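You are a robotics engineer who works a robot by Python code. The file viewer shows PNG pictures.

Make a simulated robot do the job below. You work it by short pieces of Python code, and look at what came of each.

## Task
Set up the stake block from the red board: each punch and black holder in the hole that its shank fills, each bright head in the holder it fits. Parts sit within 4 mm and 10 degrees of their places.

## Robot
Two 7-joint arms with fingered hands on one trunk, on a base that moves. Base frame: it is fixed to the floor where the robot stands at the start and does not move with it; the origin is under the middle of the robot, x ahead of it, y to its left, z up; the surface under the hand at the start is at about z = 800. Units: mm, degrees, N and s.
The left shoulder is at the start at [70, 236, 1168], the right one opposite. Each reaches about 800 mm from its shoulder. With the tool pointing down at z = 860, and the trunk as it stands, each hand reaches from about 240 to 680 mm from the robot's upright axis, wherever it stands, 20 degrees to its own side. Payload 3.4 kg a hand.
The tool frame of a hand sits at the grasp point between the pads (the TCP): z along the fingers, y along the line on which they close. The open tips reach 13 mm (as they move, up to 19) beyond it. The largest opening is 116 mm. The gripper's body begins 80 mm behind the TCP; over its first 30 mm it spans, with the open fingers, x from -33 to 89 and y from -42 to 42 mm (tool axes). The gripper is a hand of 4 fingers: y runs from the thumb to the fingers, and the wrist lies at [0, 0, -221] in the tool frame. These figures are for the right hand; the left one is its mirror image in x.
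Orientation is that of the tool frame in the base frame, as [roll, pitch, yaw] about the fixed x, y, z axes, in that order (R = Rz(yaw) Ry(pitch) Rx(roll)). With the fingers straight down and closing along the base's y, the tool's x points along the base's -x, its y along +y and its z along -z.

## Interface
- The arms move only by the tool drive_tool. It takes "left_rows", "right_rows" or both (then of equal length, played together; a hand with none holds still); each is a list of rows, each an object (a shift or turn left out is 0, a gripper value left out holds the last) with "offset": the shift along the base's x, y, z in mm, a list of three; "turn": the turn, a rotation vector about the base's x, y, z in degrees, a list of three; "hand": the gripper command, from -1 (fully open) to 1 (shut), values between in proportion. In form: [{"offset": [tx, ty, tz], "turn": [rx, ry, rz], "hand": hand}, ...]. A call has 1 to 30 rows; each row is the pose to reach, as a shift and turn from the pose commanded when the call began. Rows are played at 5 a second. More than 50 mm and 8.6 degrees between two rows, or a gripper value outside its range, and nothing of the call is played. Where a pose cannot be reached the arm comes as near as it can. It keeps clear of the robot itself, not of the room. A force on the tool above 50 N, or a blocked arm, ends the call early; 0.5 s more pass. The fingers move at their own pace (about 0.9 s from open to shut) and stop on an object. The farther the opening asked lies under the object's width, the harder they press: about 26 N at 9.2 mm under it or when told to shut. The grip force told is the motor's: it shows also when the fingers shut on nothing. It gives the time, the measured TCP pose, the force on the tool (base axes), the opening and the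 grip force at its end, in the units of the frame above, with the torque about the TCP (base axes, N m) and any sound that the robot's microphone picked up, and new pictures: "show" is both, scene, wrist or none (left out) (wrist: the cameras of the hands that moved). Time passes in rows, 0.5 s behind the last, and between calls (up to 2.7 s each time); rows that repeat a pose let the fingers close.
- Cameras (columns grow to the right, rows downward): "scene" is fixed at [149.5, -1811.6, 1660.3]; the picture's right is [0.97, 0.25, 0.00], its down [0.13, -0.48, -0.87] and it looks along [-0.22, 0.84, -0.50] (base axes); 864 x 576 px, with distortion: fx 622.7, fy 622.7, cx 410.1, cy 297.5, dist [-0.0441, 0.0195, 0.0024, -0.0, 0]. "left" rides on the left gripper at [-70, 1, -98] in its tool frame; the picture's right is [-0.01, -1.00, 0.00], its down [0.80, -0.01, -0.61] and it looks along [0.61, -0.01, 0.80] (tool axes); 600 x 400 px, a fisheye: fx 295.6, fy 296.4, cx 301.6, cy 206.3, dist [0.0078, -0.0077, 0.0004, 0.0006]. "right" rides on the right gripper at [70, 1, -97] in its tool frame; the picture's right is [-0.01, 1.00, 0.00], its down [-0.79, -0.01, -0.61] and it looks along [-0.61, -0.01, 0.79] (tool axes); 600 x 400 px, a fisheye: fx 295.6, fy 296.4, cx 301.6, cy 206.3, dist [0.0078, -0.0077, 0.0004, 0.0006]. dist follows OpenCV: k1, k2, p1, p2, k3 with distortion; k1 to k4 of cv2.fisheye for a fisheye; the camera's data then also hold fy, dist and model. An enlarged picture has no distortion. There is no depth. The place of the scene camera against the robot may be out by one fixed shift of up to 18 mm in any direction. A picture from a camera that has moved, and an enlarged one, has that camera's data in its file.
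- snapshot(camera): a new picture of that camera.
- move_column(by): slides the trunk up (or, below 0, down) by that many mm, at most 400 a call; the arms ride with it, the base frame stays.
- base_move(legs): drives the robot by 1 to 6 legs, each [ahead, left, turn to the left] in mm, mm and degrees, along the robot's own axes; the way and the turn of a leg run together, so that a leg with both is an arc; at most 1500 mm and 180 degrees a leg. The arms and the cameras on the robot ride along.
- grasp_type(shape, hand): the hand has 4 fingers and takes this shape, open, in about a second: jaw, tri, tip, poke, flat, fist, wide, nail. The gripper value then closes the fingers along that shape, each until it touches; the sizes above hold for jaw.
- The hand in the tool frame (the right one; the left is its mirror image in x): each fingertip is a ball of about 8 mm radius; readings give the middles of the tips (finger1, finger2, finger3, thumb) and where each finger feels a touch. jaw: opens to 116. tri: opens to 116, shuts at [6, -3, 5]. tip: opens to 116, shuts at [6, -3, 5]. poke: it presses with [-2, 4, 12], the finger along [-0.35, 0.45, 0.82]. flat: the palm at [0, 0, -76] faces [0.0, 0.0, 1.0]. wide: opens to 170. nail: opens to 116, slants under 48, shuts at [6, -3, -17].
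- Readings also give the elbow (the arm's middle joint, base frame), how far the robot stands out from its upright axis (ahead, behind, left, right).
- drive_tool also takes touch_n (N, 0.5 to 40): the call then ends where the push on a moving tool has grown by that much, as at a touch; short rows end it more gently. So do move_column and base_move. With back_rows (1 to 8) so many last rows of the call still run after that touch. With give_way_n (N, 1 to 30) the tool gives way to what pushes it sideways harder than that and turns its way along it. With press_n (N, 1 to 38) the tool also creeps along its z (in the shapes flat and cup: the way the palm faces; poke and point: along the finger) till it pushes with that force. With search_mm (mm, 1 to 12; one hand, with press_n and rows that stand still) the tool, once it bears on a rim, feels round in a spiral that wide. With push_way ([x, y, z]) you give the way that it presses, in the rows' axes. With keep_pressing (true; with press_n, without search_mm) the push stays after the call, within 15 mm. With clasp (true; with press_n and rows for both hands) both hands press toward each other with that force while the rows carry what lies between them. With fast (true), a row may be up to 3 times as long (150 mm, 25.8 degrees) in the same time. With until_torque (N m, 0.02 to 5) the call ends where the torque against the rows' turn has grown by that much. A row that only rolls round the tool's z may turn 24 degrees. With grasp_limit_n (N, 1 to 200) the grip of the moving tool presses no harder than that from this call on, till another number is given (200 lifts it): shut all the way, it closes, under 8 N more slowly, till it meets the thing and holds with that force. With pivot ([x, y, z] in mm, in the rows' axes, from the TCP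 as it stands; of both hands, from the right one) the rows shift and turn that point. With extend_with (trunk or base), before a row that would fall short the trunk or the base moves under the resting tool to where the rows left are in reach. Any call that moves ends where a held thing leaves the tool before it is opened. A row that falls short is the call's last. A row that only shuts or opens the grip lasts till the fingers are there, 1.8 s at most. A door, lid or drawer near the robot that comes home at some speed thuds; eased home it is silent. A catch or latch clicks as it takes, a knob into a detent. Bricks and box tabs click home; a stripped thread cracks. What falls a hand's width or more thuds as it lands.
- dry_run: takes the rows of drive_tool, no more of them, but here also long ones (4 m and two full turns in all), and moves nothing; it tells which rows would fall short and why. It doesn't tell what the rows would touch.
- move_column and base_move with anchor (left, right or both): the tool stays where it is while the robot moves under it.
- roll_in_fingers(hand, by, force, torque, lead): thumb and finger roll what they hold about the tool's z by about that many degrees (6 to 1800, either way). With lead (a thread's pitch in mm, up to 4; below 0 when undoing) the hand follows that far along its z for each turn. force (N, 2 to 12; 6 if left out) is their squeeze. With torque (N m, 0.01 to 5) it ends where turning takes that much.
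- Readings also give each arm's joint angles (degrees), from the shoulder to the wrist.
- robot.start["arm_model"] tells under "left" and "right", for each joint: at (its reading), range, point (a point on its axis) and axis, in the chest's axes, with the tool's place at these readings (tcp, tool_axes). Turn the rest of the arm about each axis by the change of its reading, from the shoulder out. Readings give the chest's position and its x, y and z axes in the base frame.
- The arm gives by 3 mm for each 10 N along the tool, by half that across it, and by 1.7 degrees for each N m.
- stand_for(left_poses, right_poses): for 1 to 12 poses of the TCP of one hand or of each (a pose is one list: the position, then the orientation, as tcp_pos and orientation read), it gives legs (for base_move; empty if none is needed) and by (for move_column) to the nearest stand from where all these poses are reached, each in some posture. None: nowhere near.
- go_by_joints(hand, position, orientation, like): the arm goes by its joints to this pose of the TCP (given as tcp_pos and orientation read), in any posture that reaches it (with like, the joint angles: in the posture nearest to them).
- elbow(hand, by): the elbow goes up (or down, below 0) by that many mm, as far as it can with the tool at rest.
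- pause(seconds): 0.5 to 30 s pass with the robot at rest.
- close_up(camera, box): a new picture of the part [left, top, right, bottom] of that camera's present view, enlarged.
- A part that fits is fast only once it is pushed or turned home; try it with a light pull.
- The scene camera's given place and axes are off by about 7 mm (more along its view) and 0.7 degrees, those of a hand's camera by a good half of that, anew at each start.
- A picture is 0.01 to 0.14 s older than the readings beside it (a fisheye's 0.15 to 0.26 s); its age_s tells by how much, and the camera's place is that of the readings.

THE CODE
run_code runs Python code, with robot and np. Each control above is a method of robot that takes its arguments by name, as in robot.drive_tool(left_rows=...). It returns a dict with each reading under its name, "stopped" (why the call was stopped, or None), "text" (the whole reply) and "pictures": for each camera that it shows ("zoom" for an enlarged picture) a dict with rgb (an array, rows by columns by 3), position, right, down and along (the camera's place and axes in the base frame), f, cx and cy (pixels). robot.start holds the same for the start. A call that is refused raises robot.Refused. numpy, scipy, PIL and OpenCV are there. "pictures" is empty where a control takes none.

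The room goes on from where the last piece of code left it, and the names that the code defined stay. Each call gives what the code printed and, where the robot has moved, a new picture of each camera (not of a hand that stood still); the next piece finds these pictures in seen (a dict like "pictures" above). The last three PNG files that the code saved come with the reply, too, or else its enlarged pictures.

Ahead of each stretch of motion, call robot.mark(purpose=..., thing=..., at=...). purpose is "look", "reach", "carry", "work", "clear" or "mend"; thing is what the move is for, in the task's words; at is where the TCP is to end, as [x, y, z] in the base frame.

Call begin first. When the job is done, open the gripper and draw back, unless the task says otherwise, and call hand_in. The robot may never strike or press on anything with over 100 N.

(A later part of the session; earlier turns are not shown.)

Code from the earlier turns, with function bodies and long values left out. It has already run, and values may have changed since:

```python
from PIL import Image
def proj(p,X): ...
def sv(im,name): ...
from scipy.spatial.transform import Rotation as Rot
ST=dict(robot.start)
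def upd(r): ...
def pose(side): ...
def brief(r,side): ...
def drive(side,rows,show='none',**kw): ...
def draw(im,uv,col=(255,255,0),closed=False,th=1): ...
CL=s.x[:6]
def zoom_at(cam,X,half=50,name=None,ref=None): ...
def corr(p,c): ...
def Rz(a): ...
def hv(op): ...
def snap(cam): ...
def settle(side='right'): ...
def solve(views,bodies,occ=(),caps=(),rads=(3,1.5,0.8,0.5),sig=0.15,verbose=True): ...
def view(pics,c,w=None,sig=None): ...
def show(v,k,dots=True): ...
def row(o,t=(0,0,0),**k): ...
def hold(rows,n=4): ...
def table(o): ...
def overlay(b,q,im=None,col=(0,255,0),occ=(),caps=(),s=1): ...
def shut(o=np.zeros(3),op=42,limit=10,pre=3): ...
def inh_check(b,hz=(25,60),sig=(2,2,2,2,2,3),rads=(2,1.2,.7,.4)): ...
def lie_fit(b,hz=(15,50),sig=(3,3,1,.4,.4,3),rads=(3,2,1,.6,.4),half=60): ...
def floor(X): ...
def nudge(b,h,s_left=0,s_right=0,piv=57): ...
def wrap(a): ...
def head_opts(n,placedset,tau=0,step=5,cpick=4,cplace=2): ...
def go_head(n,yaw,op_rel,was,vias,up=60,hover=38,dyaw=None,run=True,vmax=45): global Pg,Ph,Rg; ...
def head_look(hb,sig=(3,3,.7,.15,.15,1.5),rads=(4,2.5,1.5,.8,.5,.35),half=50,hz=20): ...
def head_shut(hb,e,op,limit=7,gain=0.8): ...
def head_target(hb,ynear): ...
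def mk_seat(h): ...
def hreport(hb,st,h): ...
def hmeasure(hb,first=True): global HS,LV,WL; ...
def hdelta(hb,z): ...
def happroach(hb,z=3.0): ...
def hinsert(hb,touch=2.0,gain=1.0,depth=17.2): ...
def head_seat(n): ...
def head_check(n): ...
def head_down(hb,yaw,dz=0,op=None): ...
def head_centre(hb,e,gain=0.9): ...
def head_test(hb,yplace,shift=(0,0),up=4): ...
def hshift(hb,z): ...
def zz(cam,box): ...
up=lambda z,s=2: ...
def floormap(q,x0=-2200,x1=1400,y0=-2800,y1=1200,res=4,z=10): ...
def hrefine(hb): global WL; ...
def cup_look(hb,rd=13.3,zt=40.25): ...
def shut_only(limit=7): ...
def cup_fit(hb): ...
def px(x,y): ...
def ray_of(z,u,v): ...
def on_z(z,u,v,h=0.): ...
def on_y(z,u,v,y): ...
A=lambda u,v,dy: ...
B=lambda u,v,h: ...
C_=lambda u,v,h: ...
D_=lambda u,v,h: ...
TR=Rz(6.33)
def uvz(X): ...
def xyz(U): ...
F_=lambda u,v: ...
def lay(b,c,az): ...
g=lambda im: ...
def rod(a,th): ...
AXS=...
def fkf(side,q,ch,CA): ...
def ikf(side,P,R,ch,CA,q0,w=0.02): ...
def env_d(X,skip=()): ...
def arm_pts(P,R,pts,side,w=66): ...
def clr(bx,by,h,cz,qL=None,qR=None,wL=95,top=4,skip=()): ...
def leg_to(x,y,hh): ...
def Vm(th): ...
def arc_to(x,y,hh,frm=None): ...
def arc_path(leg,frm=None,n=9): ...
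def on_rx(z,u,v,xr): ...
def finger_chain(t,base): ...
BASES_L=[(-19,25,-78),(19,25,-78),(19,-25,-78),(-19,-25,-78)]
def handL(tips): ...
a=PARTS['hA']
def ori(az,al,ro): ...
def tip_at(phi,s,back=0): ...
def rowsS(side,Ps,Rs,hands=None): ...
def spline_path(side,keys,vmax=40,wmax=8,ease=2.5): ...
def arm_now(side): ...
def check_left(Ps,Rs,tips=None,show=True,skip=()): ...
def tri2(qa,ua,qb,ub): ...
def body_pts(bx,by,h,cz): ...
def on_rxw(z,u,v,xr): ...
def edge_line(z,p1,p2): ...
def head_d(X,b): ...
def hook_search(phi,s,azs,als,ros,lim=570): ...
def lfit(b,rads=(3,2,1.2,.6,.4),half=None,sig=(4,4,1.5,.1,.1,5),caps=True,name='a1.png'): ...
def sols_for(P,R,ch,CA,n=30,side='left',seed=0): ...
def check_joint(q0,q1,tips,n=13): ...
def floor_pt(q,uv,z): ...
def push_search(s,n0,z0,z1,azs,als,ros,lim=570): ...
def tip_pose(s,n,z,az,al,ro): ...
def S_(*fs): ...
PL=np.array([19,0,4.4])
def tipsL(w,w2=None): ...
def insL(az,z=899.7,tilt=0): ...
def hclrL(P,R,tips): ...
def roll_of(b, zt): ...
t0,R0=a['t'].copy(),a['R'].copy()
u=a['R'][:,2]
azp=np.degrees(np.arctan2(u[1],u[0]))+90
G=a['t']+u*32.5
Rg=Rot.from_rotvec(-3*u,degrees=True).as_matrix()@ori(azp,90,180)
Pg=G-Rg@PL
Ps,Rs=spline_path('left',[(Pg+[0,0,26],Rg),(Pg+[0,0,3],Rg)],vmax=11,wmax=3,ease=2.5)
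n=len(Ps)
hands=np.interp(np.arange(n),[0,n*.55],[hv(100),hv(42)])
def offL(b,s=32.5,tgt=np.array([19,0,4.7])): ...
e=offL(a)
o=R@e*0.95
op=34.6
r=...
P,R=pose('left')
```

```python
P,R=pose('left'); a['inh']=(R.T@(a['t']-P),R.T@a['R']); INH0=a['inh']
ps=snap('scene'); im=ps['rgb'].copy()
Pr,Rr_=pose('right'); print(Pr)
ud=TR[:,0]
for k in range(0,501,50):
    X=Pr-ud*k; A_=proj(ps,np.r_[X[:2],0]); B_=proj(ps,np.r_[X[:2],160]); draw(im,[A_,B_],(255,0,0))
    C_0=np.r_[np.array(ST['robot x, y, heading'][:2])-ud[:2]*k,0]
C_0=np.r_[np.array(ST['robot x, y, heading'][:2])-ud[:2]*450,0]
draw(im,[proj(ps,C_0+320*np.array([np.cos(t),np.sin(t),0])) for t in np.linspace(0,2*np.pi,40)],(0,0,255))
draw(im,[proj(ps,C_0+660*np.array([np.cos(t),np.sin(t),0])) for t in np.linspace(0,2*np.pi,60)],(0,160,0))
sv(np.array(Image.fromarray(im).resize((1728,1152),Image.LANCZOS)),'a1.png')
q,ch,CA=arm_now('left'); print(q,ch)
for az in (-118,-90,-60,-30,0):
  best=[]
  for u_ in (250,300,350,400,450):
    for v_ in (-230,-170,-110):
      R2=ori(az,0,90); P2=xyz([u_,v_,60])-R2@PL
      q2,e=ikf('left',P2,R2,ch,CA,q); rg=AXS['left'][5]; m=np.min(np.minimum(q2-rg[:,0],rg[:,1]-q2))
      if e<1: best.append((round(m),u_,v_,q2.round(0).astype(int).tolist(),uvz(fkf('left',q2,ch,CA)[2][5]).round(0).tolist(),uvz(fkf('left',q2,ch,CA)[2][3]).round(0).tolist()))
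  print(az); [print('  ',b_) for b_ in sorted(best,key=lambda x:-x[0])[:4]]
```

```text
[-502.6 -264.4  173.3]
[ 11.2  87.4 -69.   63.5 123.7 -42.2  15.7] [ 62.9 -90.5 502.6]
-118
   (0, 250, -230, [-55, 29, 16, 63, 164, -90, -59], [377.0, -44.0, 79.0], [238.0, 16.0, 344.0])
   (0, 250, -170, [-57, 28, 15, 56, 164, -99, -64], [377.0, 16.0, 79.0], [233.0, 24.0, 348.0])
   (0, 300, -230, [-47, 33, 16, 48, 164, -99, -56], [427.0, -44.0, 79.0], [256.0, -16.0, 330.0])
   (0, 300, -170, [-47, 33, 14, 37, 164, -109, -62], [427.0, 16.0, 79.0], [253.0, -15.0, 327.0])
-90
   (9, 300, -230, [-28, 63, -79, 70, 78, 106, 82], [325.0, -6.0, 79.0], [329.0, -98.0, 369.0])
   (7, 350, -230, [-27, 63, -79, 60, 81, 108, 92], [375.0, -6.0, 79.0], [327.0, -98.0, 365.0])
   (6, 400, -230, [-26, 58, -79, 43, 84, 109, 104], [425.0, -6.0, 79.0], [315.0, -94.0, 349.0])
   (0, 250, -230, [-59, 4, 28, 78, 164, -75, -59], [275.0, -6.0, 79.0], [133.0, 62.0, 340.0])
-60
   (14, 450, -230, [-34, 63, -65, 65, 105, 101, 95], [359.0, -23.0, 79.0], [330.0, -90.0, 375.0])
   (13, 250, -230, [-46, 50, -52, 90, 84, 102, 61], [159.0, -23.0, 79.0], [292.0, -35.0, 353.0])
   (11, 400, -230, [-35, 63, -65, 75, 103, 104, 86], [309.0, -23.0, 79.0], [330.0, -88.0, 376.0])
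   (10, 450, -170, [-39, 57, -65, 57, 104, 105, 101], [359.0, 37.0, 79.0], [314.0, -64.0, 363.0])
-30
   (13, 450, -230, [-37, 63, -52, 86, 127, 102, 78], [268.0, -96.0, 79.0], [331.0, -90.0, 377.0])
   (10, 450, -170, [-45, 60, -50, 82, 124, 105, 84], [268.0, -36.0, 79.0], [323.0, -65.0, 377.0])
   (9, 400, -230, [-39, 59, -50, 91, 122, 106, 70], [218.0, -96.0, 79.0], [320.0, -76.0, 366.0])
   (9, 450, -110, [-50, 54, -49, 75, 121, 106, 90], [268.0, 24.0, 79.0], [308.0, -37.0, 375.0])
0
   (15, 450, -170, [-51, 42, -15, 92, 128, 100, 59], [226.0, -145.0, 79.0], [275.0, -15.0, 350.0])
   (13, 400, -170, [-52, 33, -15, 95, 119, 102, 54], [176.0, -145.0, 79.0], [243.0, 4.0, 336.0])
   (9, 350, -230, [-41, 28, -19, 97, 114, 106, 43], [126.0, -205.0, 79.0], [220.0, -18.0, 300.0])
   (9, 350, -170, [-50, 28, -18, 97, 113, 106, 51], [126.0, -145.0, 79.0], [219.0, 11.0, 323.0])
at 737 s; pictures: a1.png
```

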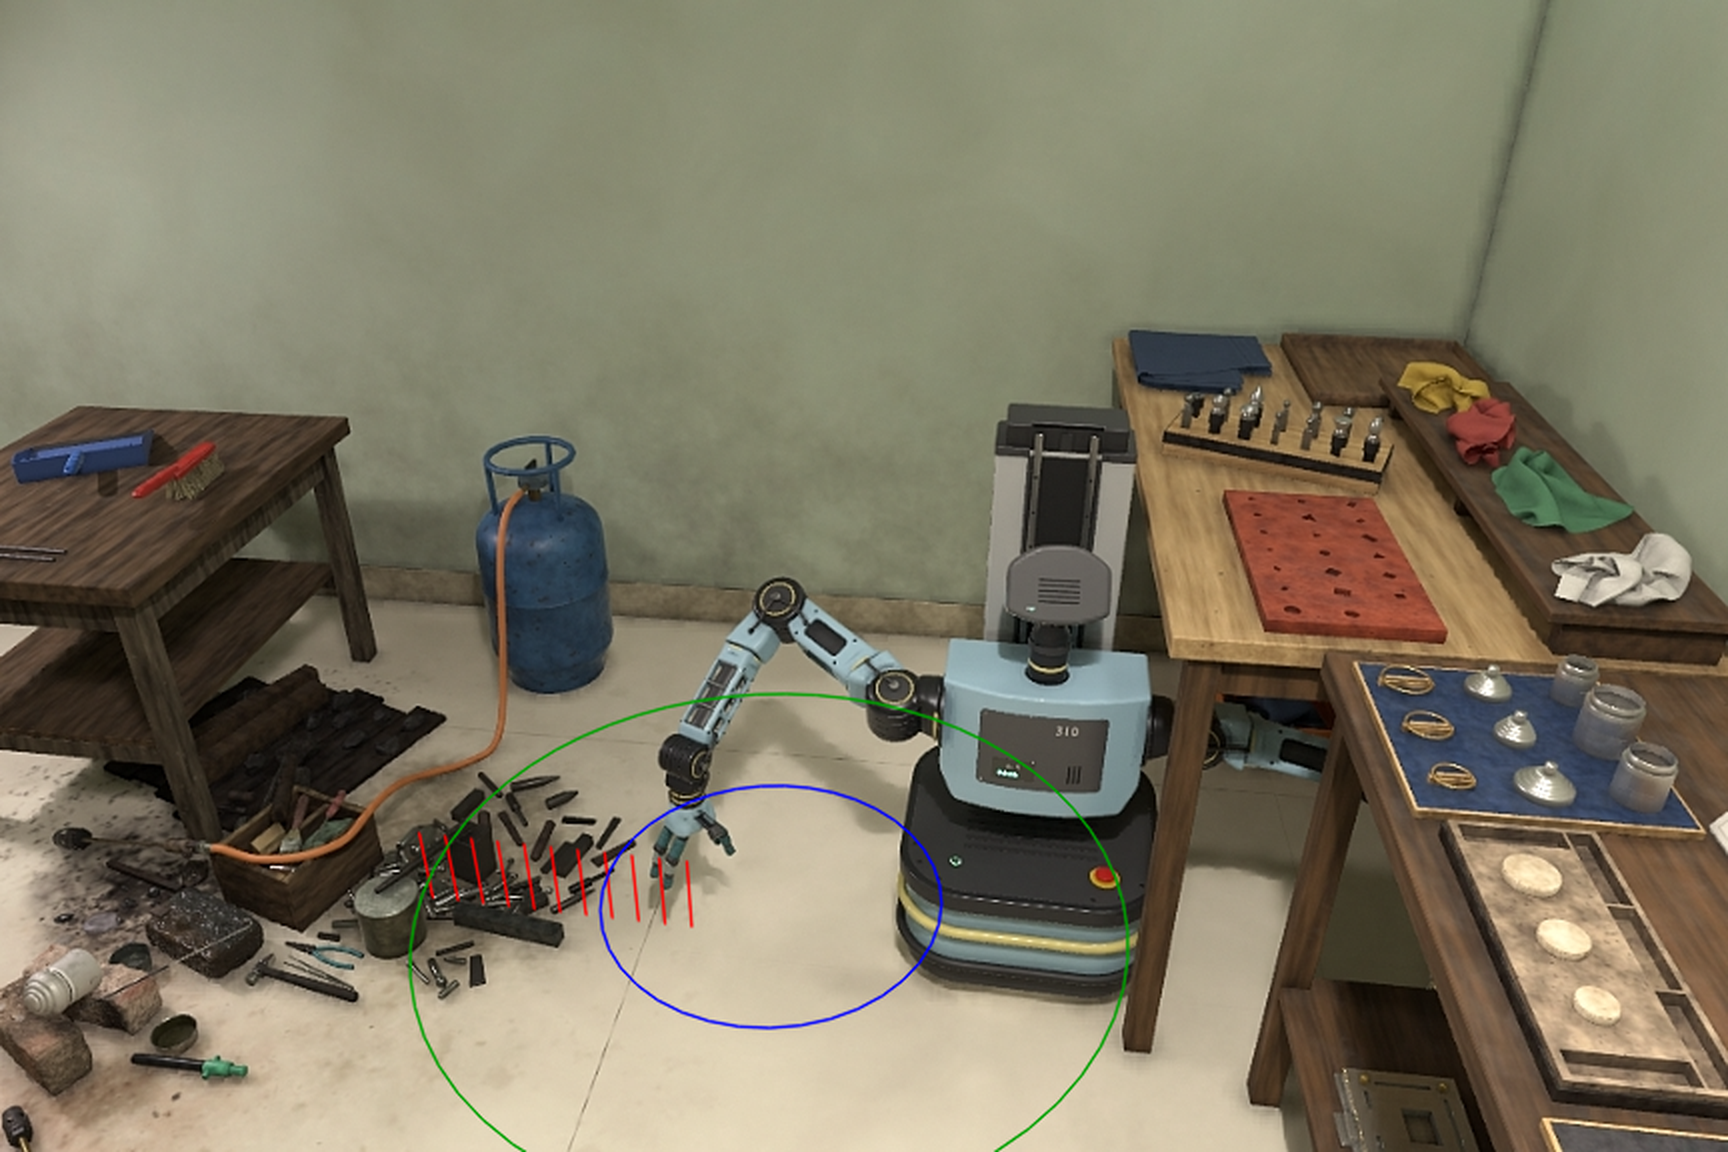

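```python
def inhL(b,rads=(1.5,.8,.5,.3),name='a1.png',half=55):
    settle('left'); P,R=pose('left'); b['t'],b['R']=P+R@b['inh'][0],R@b['inh'][1]
    ql=corr(snap('left'),CL); z=zoom_at('left',b['t']+b['R'][:,2]*22,half,ref=ql); b['sig']=np.array([2,2,2,3,3,3.]); b['piv']=33; cp=[]
    for t,bs in zip(ST['left_fingertips'],BASES_L):
        B_,K,T=finger_chain(t,bs); cp+=[(P+R@T,P+R@K,10.),(P+R@K,P+R@B_,13.)]
    v=view([z],CL); solve([v],[b],caps=cp,rads=rads); new=(R.T@(b['t']-P),R.T@b['R']); gp=lambda i:i[0]+i[1][:,2]*32.5
    print('grip pt',gp(new).round(2),'drift since grip',(gp(new)-gp(INH0)).round(2),'turn',Rot.from_matrix(new[1]@INH0[1].T).as_rotvec(degrees=True).round(1),'roll',roll_of(b,-R[:,2]).round(1),'foot',b['t'].round(1),'tips',ST['left_fingertips'][1:3],ST.get('left_touch'))
    b['inh']=new; sv(np.hstack([g(show(v,0)),g(overlay(b,v['q'][0],s=2))]),name)
robot.mark(purpose='mend',thing='cylinder head: carry it out from under the table',at=[float(x) for x in xyz([350,-180,35])])
r=drive('left',hold([row([0,0,z]) for z in (1,3,6,9,11,12)],3)); inhL(a)
```

```text
t 739.0 stop None | pos [726.3, -253.1, 28.8] ori [-176.7, 0.0, 62.1] F [0.0, 0.4, -1.0] open 3.2 gf 7.2 q [11.1, 89.7, -69.0, 66.2, 123.9, -42.2, 16.5]
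v0/part n128 med0.06 in100%
grip pt [19.35 -0.16  5.02] drift since grip [ 0.02 -0.14  0.18] turn [-0.5 -0.8 -0. ] roll 25.0 foot [ 751.3 -206.5   22.5] tips [[18.6, 19.0, 4.1], [18.7, -18.4, 3.6]] [None, [19.2, 12.6, 4.9], [19.1, -13.5, 4.8], None]
at 739 s; pictures: scene, left, a1.png
```

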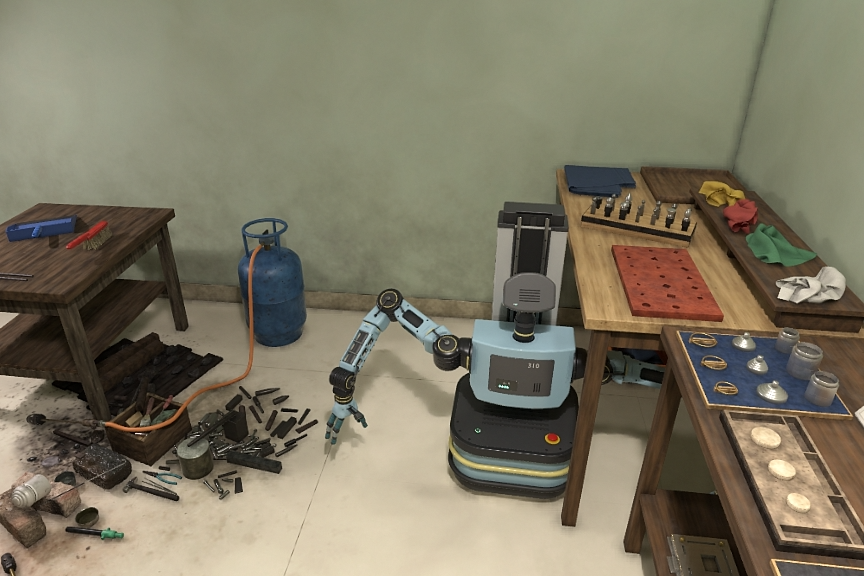

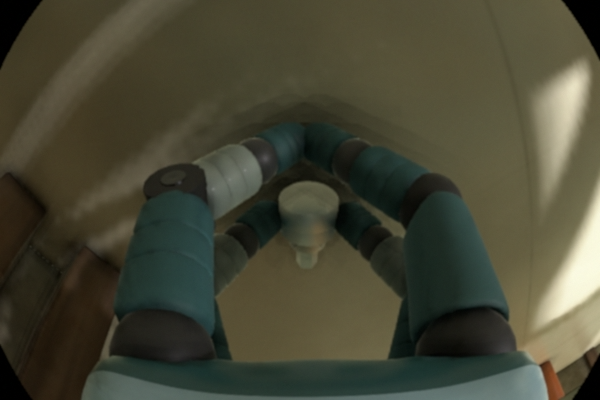

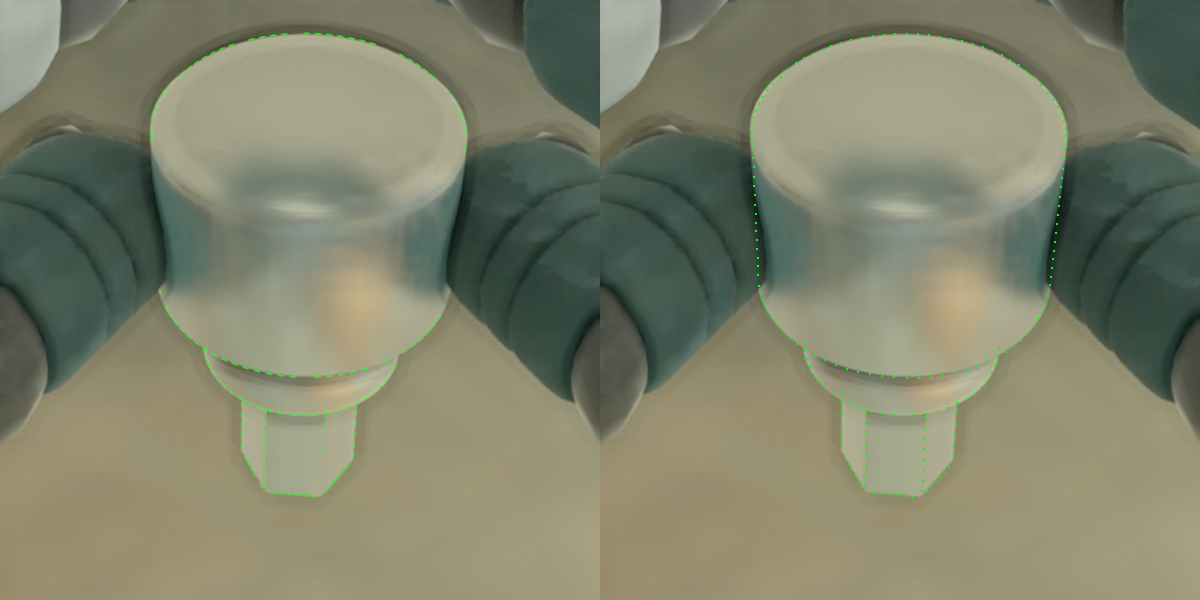

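```python
q,ch,CA=arm_now('left'); qR=np.array(ST['right_joint angles'])
RA=ori(-10,90,180); PA=xyz([330,-170,42])
Ps,Rs=spline_path('left',[(xyz([470,-280,38]),Rot.from_rotvec([0,0,4],degrees=True).as_matrix()@pose('left')[1]),(PA,RA)],vmax=24,wmax=4,ease=3.5)
o=check_left(Ps,Rs); qA=np.array(o[-1][5],float); rowsA=rowsS('left',Ps,Rs); print(len(rowsA),robot.dry_run(left_rows=rowsA)['text'][:200])
bx,by,h=ST['robot x, y, heading']; U0=uvz([bx,by,0])
for sl in (0,60,120,180,240):
    X=xyz(U0+[-sl,0,0]); print('slide',sl,clr(X[0],X[1],h,502,qA,qR,wL=25,top=3))
for hh in (-70,-55,-40,-25,-10,0):
    print('turn',hh,clr(X[0],X[1],hh,502,qA,qR,wL=25,top=3))
X2=xyz([-470,130,0])
for s in (.5,1):
    Y=X+(X2-X)*s; print('shift',Y.round(0),clr(Y[0],Y[1],0,502,qA,qR,wL=25,top=4))
```

```text
0 0 23 shelf 15 [11, 90, -69, 67, 124, -42, 17] [369, -178, 479]
1 0 32 shelf 18 [10, 93, -71, 71, 125, -39, 19] [370, -175, 490]
2 0 46 shelf 22 [9, 96, -73, 77, 127, -35, 20] [370, -171, 505]
3 0 63 shelf 24 [7, 100, -75, 84, 128, -30, 23] [370, -168, 521]
4 0 79 shelf 25 [6, 102, -77, 90, 128, -25, 27] [369, -166, 534]
5 0 88 legFR 26 [4, 105, -78, 95, 126, -20, 31] [367, -166, 545]
6 0 88 legFR 27 [0, 107, -78, 101, 124, -15, 36] [365, -169, 554]
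7 0 88 legFR 28 [-7, 109, -75, 106, 121, -9, 42] [363, -177, 562]
8 0 88 legFR 28 [-21, 111, -68, 110, 123, -1, 46] [360, -199, 567]
9 0 88 legFR 29 [-32, 113, -62, 115, 130, 7, 43] [356, -219, 567]
10 0 88 legFR 29 [-38, 114, -59, 118, 135, 12, 40] [354, -229, 564]
11 0 88 legFR 29 [-40, 114, -58, 120, 138, 15, 39] [353, -233, 562]
12 0 88 legFR 29 [-42, 114, -57, 121, 139, 17, 38] [353, -235, 560]
0 0 23 shelf 15 [11, 90, -69, 67, 124, -42, 17] [369, -178, 479]
12 0 88 legFR 29 [-42, 114, -57, 121, 139, 17, 38] [353, -235, 560]
13 every row is in reach
left fingertips at the last pose, as now bent (base frame): [[543.0, -145.0, 41.0], [561.0, -109.0, 40.0], [524.0, -103.0, 41.0], [533.0, -143.0, 41.0]]
slide 0 [(19, 'base', 'legFR'), (26, 'left', 'floor'), (30, 'col', 'top')]
slide 60 [(26, 'left', 'floor'), (57, 'base', 'legFR'), (61, 'righthand', 'scrap')]
slide 120 [(26, 'left', 'floor'), (45, 'righthand', 'scrap'), (71, 'leftarm', 'legFR')]
slide 180 [(26, 'left', 'floor'), (45, 'righthand', 'scrap'), (51, 'leftarm', 'legFR')]
slide 240 [(22, 'leftarm', 'legFR'), (26, 'left', 'floor'), (44, 'righthand', 'scrap')]
turn -70 [(26, 'left', 'floor'), (44, 'righthand', 'scrap'), (83, 'leftarm', 'apronF')]
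turn -55 [(26, 'left', 'floor'), (64, 'righthand', 'scrap'), (77, 'leftarm', 'apronF')]
turn -40 [(26, 'left', 'floor'), (65, 'leftarm', 'apronF'), (136, 'leftarm', 'top')]
turn -25 [(26, 'left', 'floor'), (70, 'leftarm', 'apronF'), (136, 'leftarm', 'top')]
turn -10 [(26, 'left', 'floor'), (124, 'leftarm', 'apronF'), (159, 'right', 'floor')]
turn 0 [(26, 'left', 'floor'), (159, 'right', 'floor'), (188, 'leftarm', 'apronF')]
shift [-234.  -16.    0.] [(26, 'left', 'floor'), (159, 'right', 'floor'), (195, 'base', 'scrap'), (226, 'leftarm', 'apronF')]
shift [-289.   86.    0.] [(26, 'left', 'floor'), (151, 'base', 'scrap'), (159, 'right', 'floor'), (188, 'leftarm', 'wallL')]
at 739 s; pictures: scene
```

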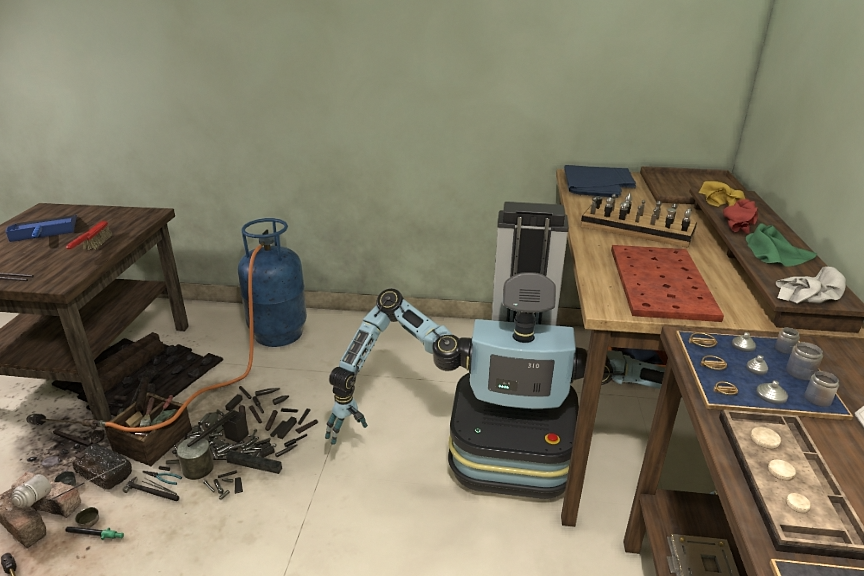

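```python
qL=np.array(ST['left_joint angles']); cz=542
X1=xyz([-425,10,0]); X0=np.array([bx,by,0])
for s in np.linspace(0,1,7):
    X=X0+(X1-X0)*s; print('slide',uvz(X).round(0),clr(X[0],X[1],h,cz,qL,qR,wL=25,top=4))
for hh in (-70,-55,-40,-25,-10,0,8):
    print('turn',hh,clr(X1[0],X1[1],hh,cz,qL,qR,wL=25,top=3))
print(X1)
for (u_,v_,z_) in ((248,375,0),(248,375,100),(200,392,60),(175,418,150)): print(uvz(on_z(ps,(u_,v_),z_)).round(0)) if False else None
rg=AXS['left'][5]
for hh in (0,8):
  for cz_ in (1120,1200,1280):
    P_,R_=insL(-10,915); ch_=np.r_[X1[:2],cz_]
    so=sols_for(P_,R_,ch_,Rz(hh),n=25); print(hh,cz_,[(s[0],s[1],s[2].tolist()) for s in so if s[1][4]>0 and s[1][5]>0][:3])
```

```text
slide [-142.  -86.    0.] [(19, 'base', 'legFR'), (23, 'leftarm', 'shelf'), (28, 'lefthand', 'shelf'), (30, 'col', 'top')]
slide [-189.  -70.    0.] [(38, 'leftarm', 'shelf'), (41, 'lefthand', 'shelf'), (54, 'left', 'floor'), (59, 'base', 'legFR')]
slide [-237.  -54.    0.] [(51, 'lefthand', 'shelf'), (53, 'leftarm', 'shelf'), (54, 'left', 'floor'), (76, 'leftarm', 'apronF')]
slide [-284.  -38.    0.] [(54, 'left', 'floor'), (62, 'lefthand', 'shelf'), (64, 'lefthand', 'leg2F'), (69, 'leftarm', 'shelf')]
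slide [-331.  -22.    0.] [(54, 'left', 'floor'), (62, 'lefthand', 'leg2F'), (74, 'lefthand', 'shelf'), (84, 'righthand', 'scrap')]
slide [-378.   -6.    0.] [(54, 'left', 'floor'), (78, 'lefthand', 'leg2F'), (84, 'righthand', 'scrap'), (88, 'lefthand', 'shelf')]
slide [-425.   10.    0.] [(54, 'left', 'floor'), (84, 'righthand', 'scrap'), (86, 'lefthand', 'legFR'), (101, 'lefthand', 'leg2F')]
turn -70 [(54, 'left', 'floor'), (84, 'righthand', 'scrap'), (109, 'leftarm', 'apronF')]
turn -55 [(54, 'left', 'floor'), (85, 'righthand', 'scrap'), (107, 'leftarm', 'apronF')]
turn -40 [(54, 'left', 'floor'), (109, 'leftarm', 'apronF'), (118, 'lefthand', 'box')]
turn -25 [(54, 'left', 'floor'), (128, 'lefthand', 'box'), (142, 'leftarm', 'box')]
turn -10 [(54, 'left', 'floor'), (196, 'base', 'scrap'), (199, 'leftarm', 'legFL')]
turn 0 [(54, 'left', 'floor'), (178, 'leftarm', 'wallL'), (186, 'lefthand', 'wallL')]
turn 8 [(54, 'left', 'floor'), (143, 'leftarm', 'wallL'), (151, 'lefthand', 'wallL')]
[-231.51  -27.92    0.  ]
0 1120 [(19, [62, 99, -105, 125, 103, 42, 61], [-182.0, 483.0, 1121.0]), (19, [59, 99, -102, 125, 103, 42, 62], [-181.0, 483.0, 1123.0]), (19, [80, 100, -121, 125, 101, 39, 61], [-192.0, 482.0, 1110.0])]
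0 1200 [(32, [57, 86, -112, 112, 98, 54, 66], [-133.0, 480.0, 1167.0]), (32, [39, 86, -93, 112, 97, 53, 65], [-137.0, 480.0, 1164.0]), (32, [11, 86, -63, 112, 96, 51, 65], [-144.0, 480.0, 1159.0])]
0 1280 [(49, [17, 73, -75, 95, 88, 55, 70], [-126.0, 461.0, 1179.0]), (49, [0, 70, -54, 95, 82, 50, 71], [-147.0, 458.0, 1165.0]), (38, [45, 72, -109, 95, 96, 63, 70], [-94.0, 461.0, 1197.0])]
8 1120 [(23, [66, 86, -103, 121, 107, 37, 57], [-198.0, 489.0, 1096.0]), (23, [77, 86, -114, 121, 107, 38, 57], [-196.0, 490.0, 1099.0]), (23, [19, 86, -55, 121, 106, 34, 55], [-206.0, 488.0, 1085.0])]
8 1200 [(36, [60, 76, -109, 108, 99, 48, 64], [-159.0, 482.0, 1145.0]), (36, [61, 76, -110, 108, 99, 48, 64], [-158.0, 482.0, 1146.0]), (36, [9, 73, -52, 108, 90, 36, 62], [-200.0, 473.0, 1104.0])]
8 1280 [(53, [10, 61, -56, 91, 74, 39, 73], [-188.0, 446.0, 1131.0]), (48, [43, 64, -99, 91, 91, 53, 70], [-137.0, 461.0, 1172.0]), (37, [51, 63, -110, 91, 95, 57, 70], [-123.0, 461.0, 1181.0])]
at 739 s; pictures: none, as the robot has not moved
```

```python
robot.mark(purpose='mend',thing='cylinder head: carry it out from under the table',at=[-70.,640.,70.])
r=upd(robot.move_column(by=40)); brief(r,'left'); print(r['left_touch'])
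if not r['stopped']:
    L1=leg_to(X1[0],X1[1],ST['robot x, y, heading'][2]); print(L1)
    r=upd(robot.base_move(legs=[L1])); brief(r,'left'); print(r['robot x, y, heading'],r['chest position']); inhL(a)
```

```text
t 740.1 stop None | pos [726.3, -253.6, 68.4] ori [-176.7, 0.0, 62.1] F [-0.3, -0.4, -0.3] open 3.2 gf 7.7 q [5.3, 90.0, -63.3, 66.4, 124.0, -42.1, 16.6]
[None, [18.8, 13.0, 5.4], [18.6, -13.1, 4.6], None]
[-88.95440007991733, -285.05505702014545, 0.0]
t 742.3 stop None | pos [432.0, -190.0, 69.9] ori [-176.8, -0.1, 62.2] F [0.0, 0.5, -0.8] open 3.2 gf 7.3 q [5.3, 90.2, -63.4, 66.7, 124.0, -41.9, 16.7]
[-229.0, -29.8, -84.7] [-230.5, -28.5, 541.4]
v0/part n127 med0.06 in100%
grip pt [19.39 -0.2   5.1 ] drift since grip [ 0.06 -0.19  0.27] turn [-0.9 -1.  -0. ] roll 25.4 foot [ 456.4 -144.2   62.3] tips [[18.6, 19.0, 4.1], [18.7, -18.4, 3.6]] [None, [19.3, 13.1, 4.8], [19.1, -13.1, 5.1], None]
at 742 s; pictures: scene, right, left, a1.png
```

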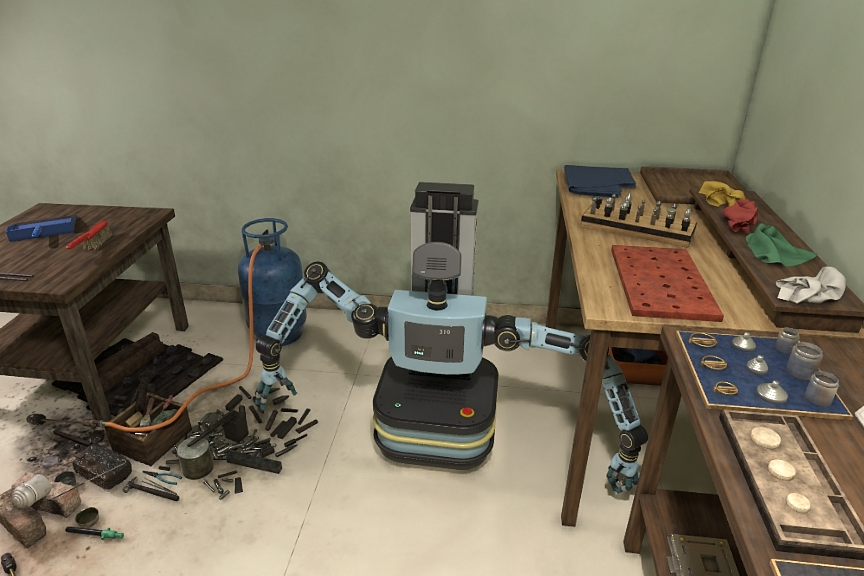

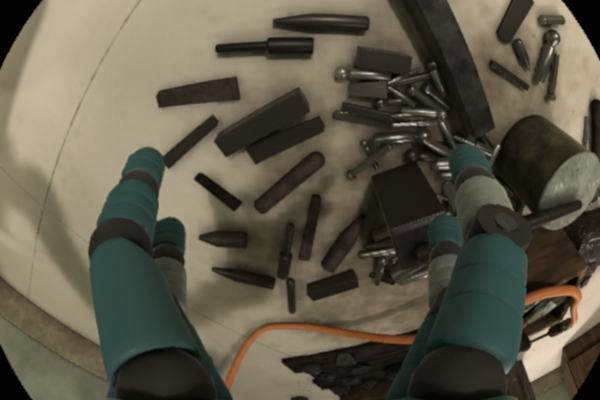

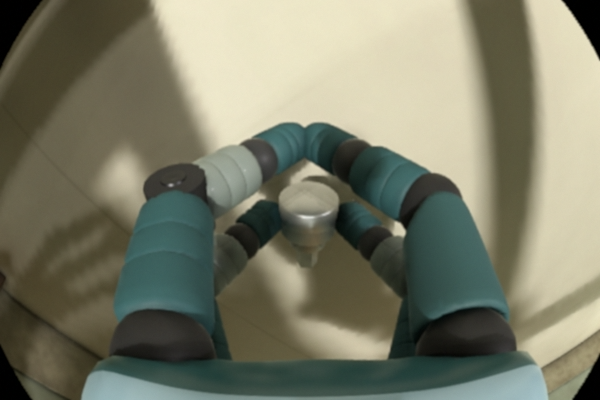

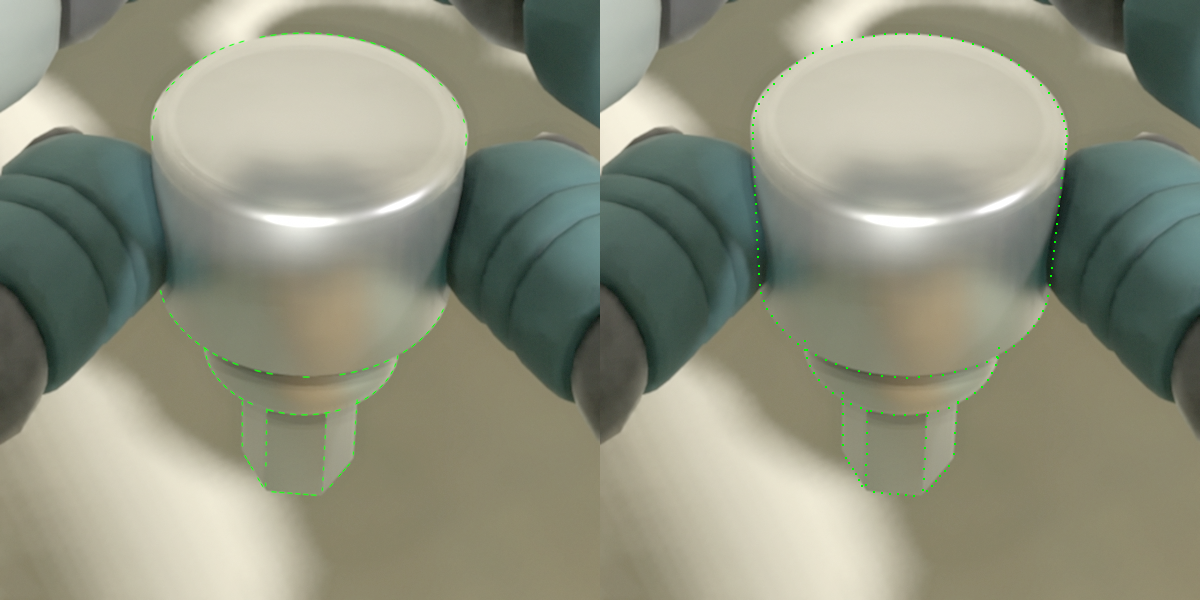

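```python
r=upd(robot.base_move(legs=[[0,0,float(8-ST['robot x, y, heading'][2])]])); brief(r,'left'); print(r['robot x, y, heading'],r['chest position']); inhL(a)
```

```text
t 746.5 stop None | pos [-101.5, 642.9, 69.6] ori [-176.8, -0.1, 154.9] F [0.4, -0.2, -1.0] open 3.2 gf 7.6 q [5.3, 90.2, -63.4, 66.7, 124.2, -41.8, 16.6]
[-230.0, -28.1, 7.8] [-230.6, -28.1, 541.4]
v0/part n133 med0.05 in100%
grip pt [19.71  0.    5.09] drift since grip [0.37 0.01 0.25] turn [-1.9 -1.2 -0.1] roll 26.4 foot [-148.4  664.7   62.4] tips [[18.9, 18.2, 4.0], [18.7, -18.4, 3.6]] [None, [19.1, 12.6, 5.7], [19.4, -12.6, 5.4], None]
at 747 s; pictures: scene, right, left, a1.png
```

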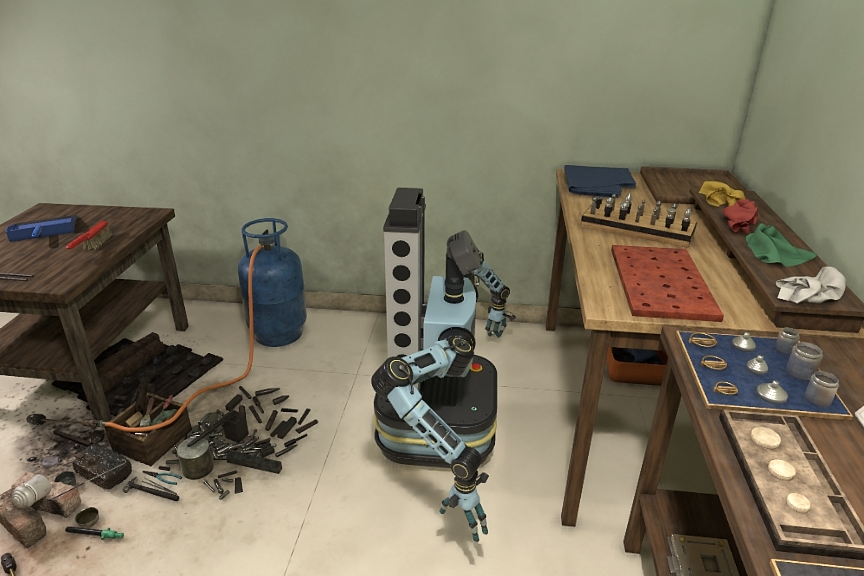

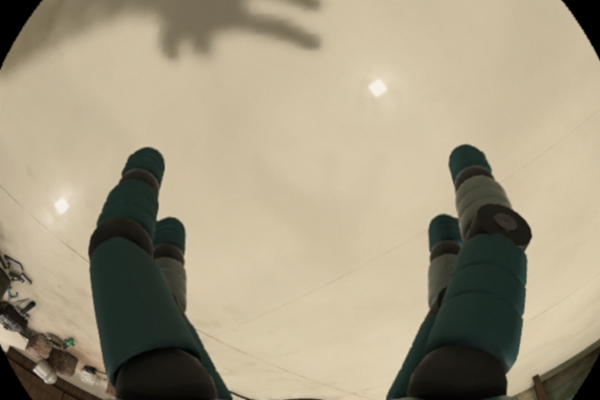

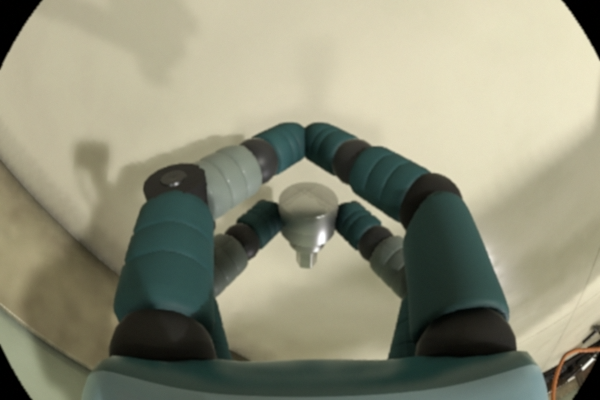

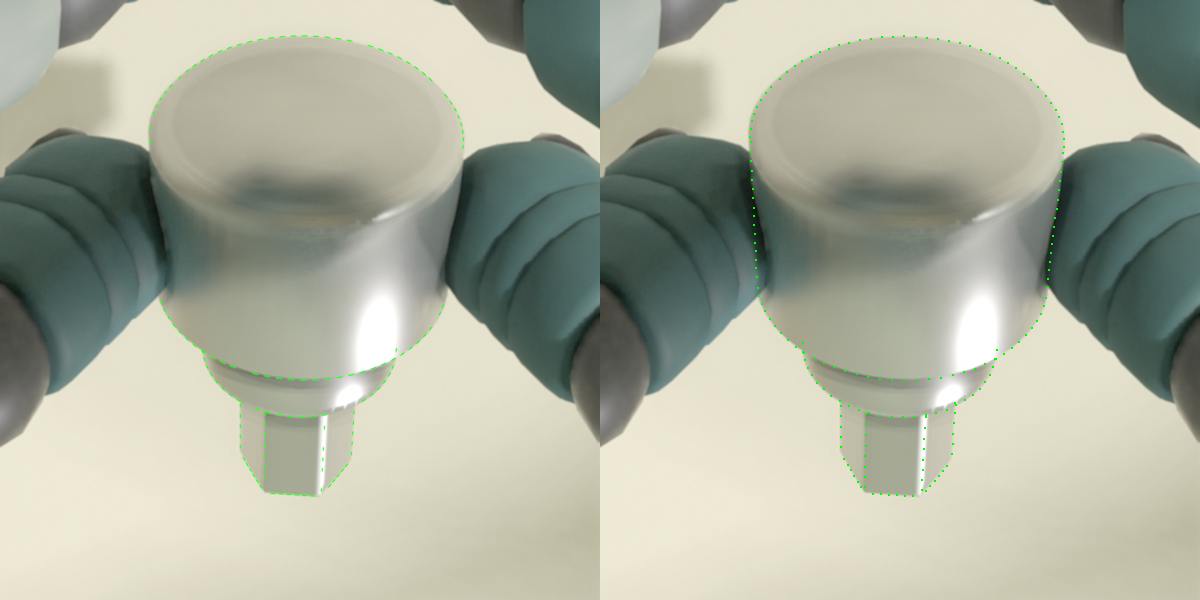

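```python
q,ch,CA=arm_now('left'); print(q,ch)
for az,u_,v_,z_ in ((5,-85,420,215),(15,-85,470,215),(-5,-85,380,215)):
    R2=ori(az,0,90); P2=xyz([u_,v_,z_])-R2@PL
    q2,e=ikf('left',P2,R2,ch,CA,np.array([-10,65,-56,95,85,55,60.])); print(az,q2.round(0),round(e,2))
    if az==5: check_joint(q,q2,ST['left_fingertips'],n=9); PD,RD,qD=P2,R2,q2
for cz_ in (541,700,900,1100,1280):
    print(cz_,clr(*ST['robot x, y, heading'],cz_,qD,np.array(ST['right_joint angles']),wL=25,top=3))
```

```text
[  5.3  90.2 -63.4  66.7 124.2 -41.8  16.6] [-230.6  -28.1  541.4]
5 [-16.  91. -63. 115.  92.  80.  66.] 0.01
0.0 [-223.  662.   70.] 141 wallL 57 [-356.  522.  518.]
0.12 [-198.  657.   53.] 150 wallL 38 [-357.  522.  518.]
0.25 [-169.  640.   46.] 169 wallL 26 [-358.  522.  518.]
0.38 [-139.  613.   49.] 197 wallL 25 [-359.  522.  518.]
0.5 [-112.  576.   64.] 233 wallL 36 [-360.  522.  518.]
0.62 [-92. 533.  91.] 270 legFL 60 [-361.  522.  518.]
0.75 [-80. 490. 129.] 274 wallL 98 [-362.  522.  518.]
0.88 [-79. 451. 178.] 274 wallL 143 [-363.  522.  518.]
1.0 [-89. 420. 234.] 274 wallL 172 [-364.  522.  518.]
15 [-16.  92. -64. 114. 101.  83.  67.] 0.01
-5 [-16.  91. -63. 115.  83.  75.  68.] 0.01
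541 [(182, 'left', 'floor'), (198, 'base', 'scrap'), (200, 'right', 'floor')]
700 [(198, 'base', 'scrap'), (274, 'leftarm', 'wallL'), (277, 'rightarm', 'top')]
900 [(131, 'lefthand', 'apronF'), (166, 'lefthand', 'top'), (198, 'base', 'scrap')]
1100 [(74, 'lefthand', 'top'), (104, 'lefthand', 'apronF'), (198, 'base', 'scrap')]
1280 [(166, 'lefthand', 'top'), (198, 'base', 'scrap'), (210, 'lefthand', 'apronF')]
at 747 s; pictures: none, as the robot has not moved
```

```python
RD=ori(0,0,90); PD=xyz([-80,400,245])-RD@PL
qD,e=ikf('left',PD,RD,ch,CA,np.array([-10,85,-63,115,88,75,66.])); print(qD.round(0),e); check_joint(q,qD,ST['left_fingertips'],n=9)
robot.mark(purpose='mend',thing='cylinder head: bring it back up to the stake block',at=[float(x) for x in PD+[0,0,720]])
r=upd(robot.go_by_joints(hand='left',position=[float(x) for x in PD],orientation=Rot.from_matrix(RD).as_euler('xyz',degrees=True).tolist(),like=[float(x) for x in qD])); brief(r,'left'); inhL(a)
```

```text
[-12.  97. -67. 121.  90.  78.  67.] 0.0018062199749414275
0.0 [-223.  662.   70.] 141 wallL 57 [-356.  522.  518.]
0.12 [-197.  657.   58.] 150 wallL 42 [-357.  522.  521.]
0.25 [-167.  640.   54.] 170 wallL 34 [-358.  522.  525.]
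0.38 [-136.  611.   61.] 199 wallL 37 [-359.  523.  529.]
0.5 [-109.  572.   79.] 237 wallL 51 [-359.  523.  533.]
0.62 [-88. 526. 109.] 272 legFL 79 [-360.  523.  536.]
0.75 [-76. 478. 151.] 273 wallL 120 [-359.  523.  540.]
0.88 [-75. 435. 204.] 273 wallL 170 [-359.  523.  544.]
1.0 [-84. 400. 264.] 273 wallL 202 [-358.  523.  548.]
t 749.1 stop None | pos [64.3, 397.5, 263.3] ori [177.6, 89.9, 177.6] F [0.1, -1.3, -1.5] open 3.2 gf 7.8 q [-9.1, 97.8, -70.0, 121.5, 89.7, 78.0, 66.8]
v0/part n132 med0.04 in100%
grip pt [20.23 -0.23  6.  ] drift since grip [ 0.89 -0.22  1.17] turn [-2.2 -0.6 -0.1] roll 26.7 foot [ 72.4 398.8 210. ] tips [[18.9, 18.2, 4.0], [18.7, -18.4, 3.6]] [None, [18.6, 13.3, 4.8], [18.3, -13.1, 5.9], None]
at 749 s; pictures: scene, left, a1.png
```

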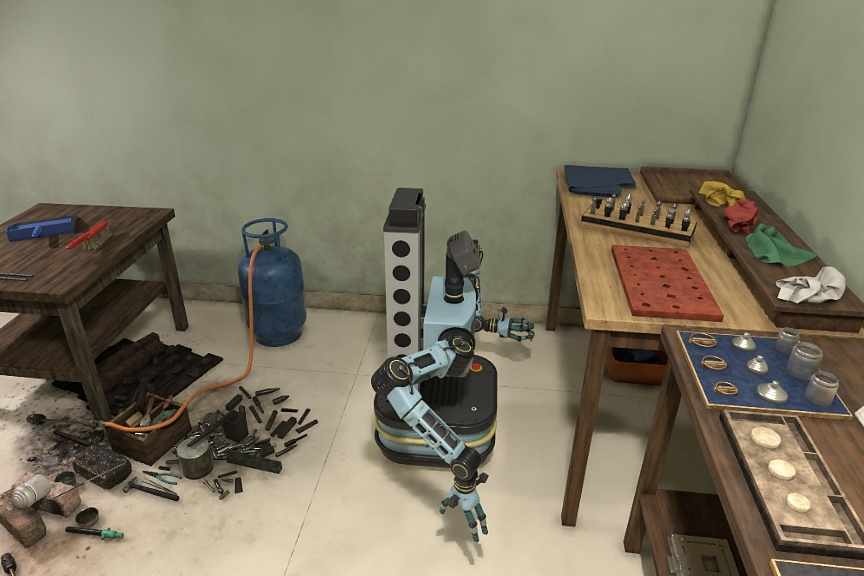

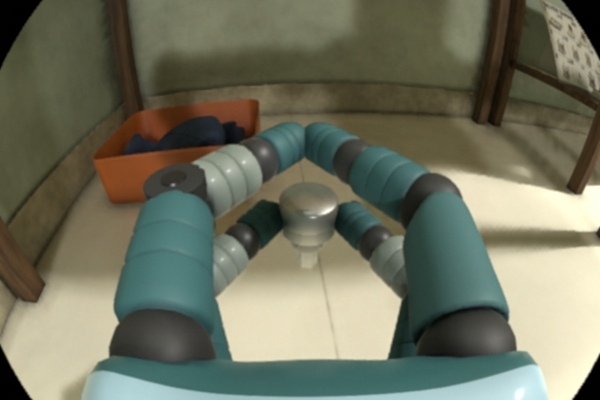

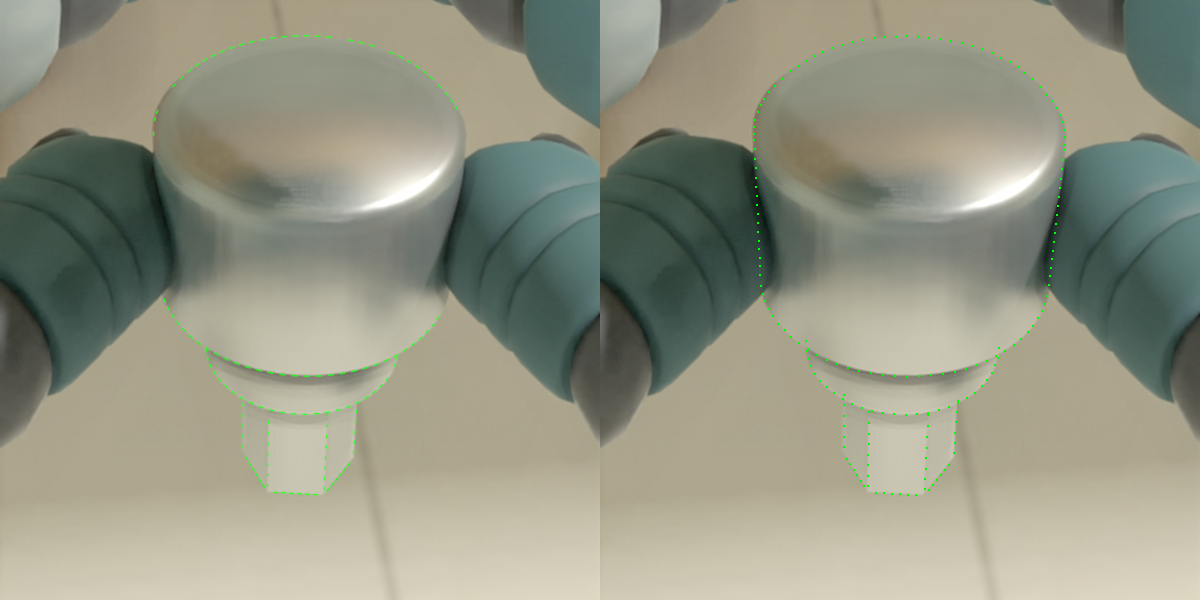

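```python
r=upd(robot.move_column(by=400)); brief(r,'left'); print(r['left_touch'])
if not r['stopped']:
    r=upd(robot.move_column(by=320)); brief(r,'left'); print(r['chest position']); inhL(a)
```

```text
t 754.9 stop None | pos [63.9, 396.4, 662.7] ori [104.4, 89.9, 104.4] F [0.5, 0.0, -0.8] open 3.2 gf 7.1 q [-12.4, 97.6, -66.9, 121.2, 89.8, 78.4, 66.7]
[None, [19.1, 12.8, 4.2], [19.0, -12.5, 6.6], None]
t 759.4 stop None | pos [64.6, 398.2, 983.0] ori [-67.2, 90.0, -67.2] F [-0.1, 0.4, -0.7] open 3.0 gf 7.4 q [-12.0, 97.7, -67.3, 121.2, 89.7, 78.4, 66.8]
[-230.1, -28.7, 1260.2]
v0/part n125 med0.04 in100%
grip pt [20.24 -0.22  6.05] drift since grip [ 0.9  -0.21  1.21] turn [-2.4 -0.4 -0.1] roll 26.9 foot [ 72.5 396.2 928.3] tips [[18.9, 18.2, 4.0], [18.7, -18.4, 3.6]] [None, [19.2, 13.3, 5.0], [18.0, -12.8, 6.4], None]
at 759 s; pictures: scene, right, left, a1.png
```

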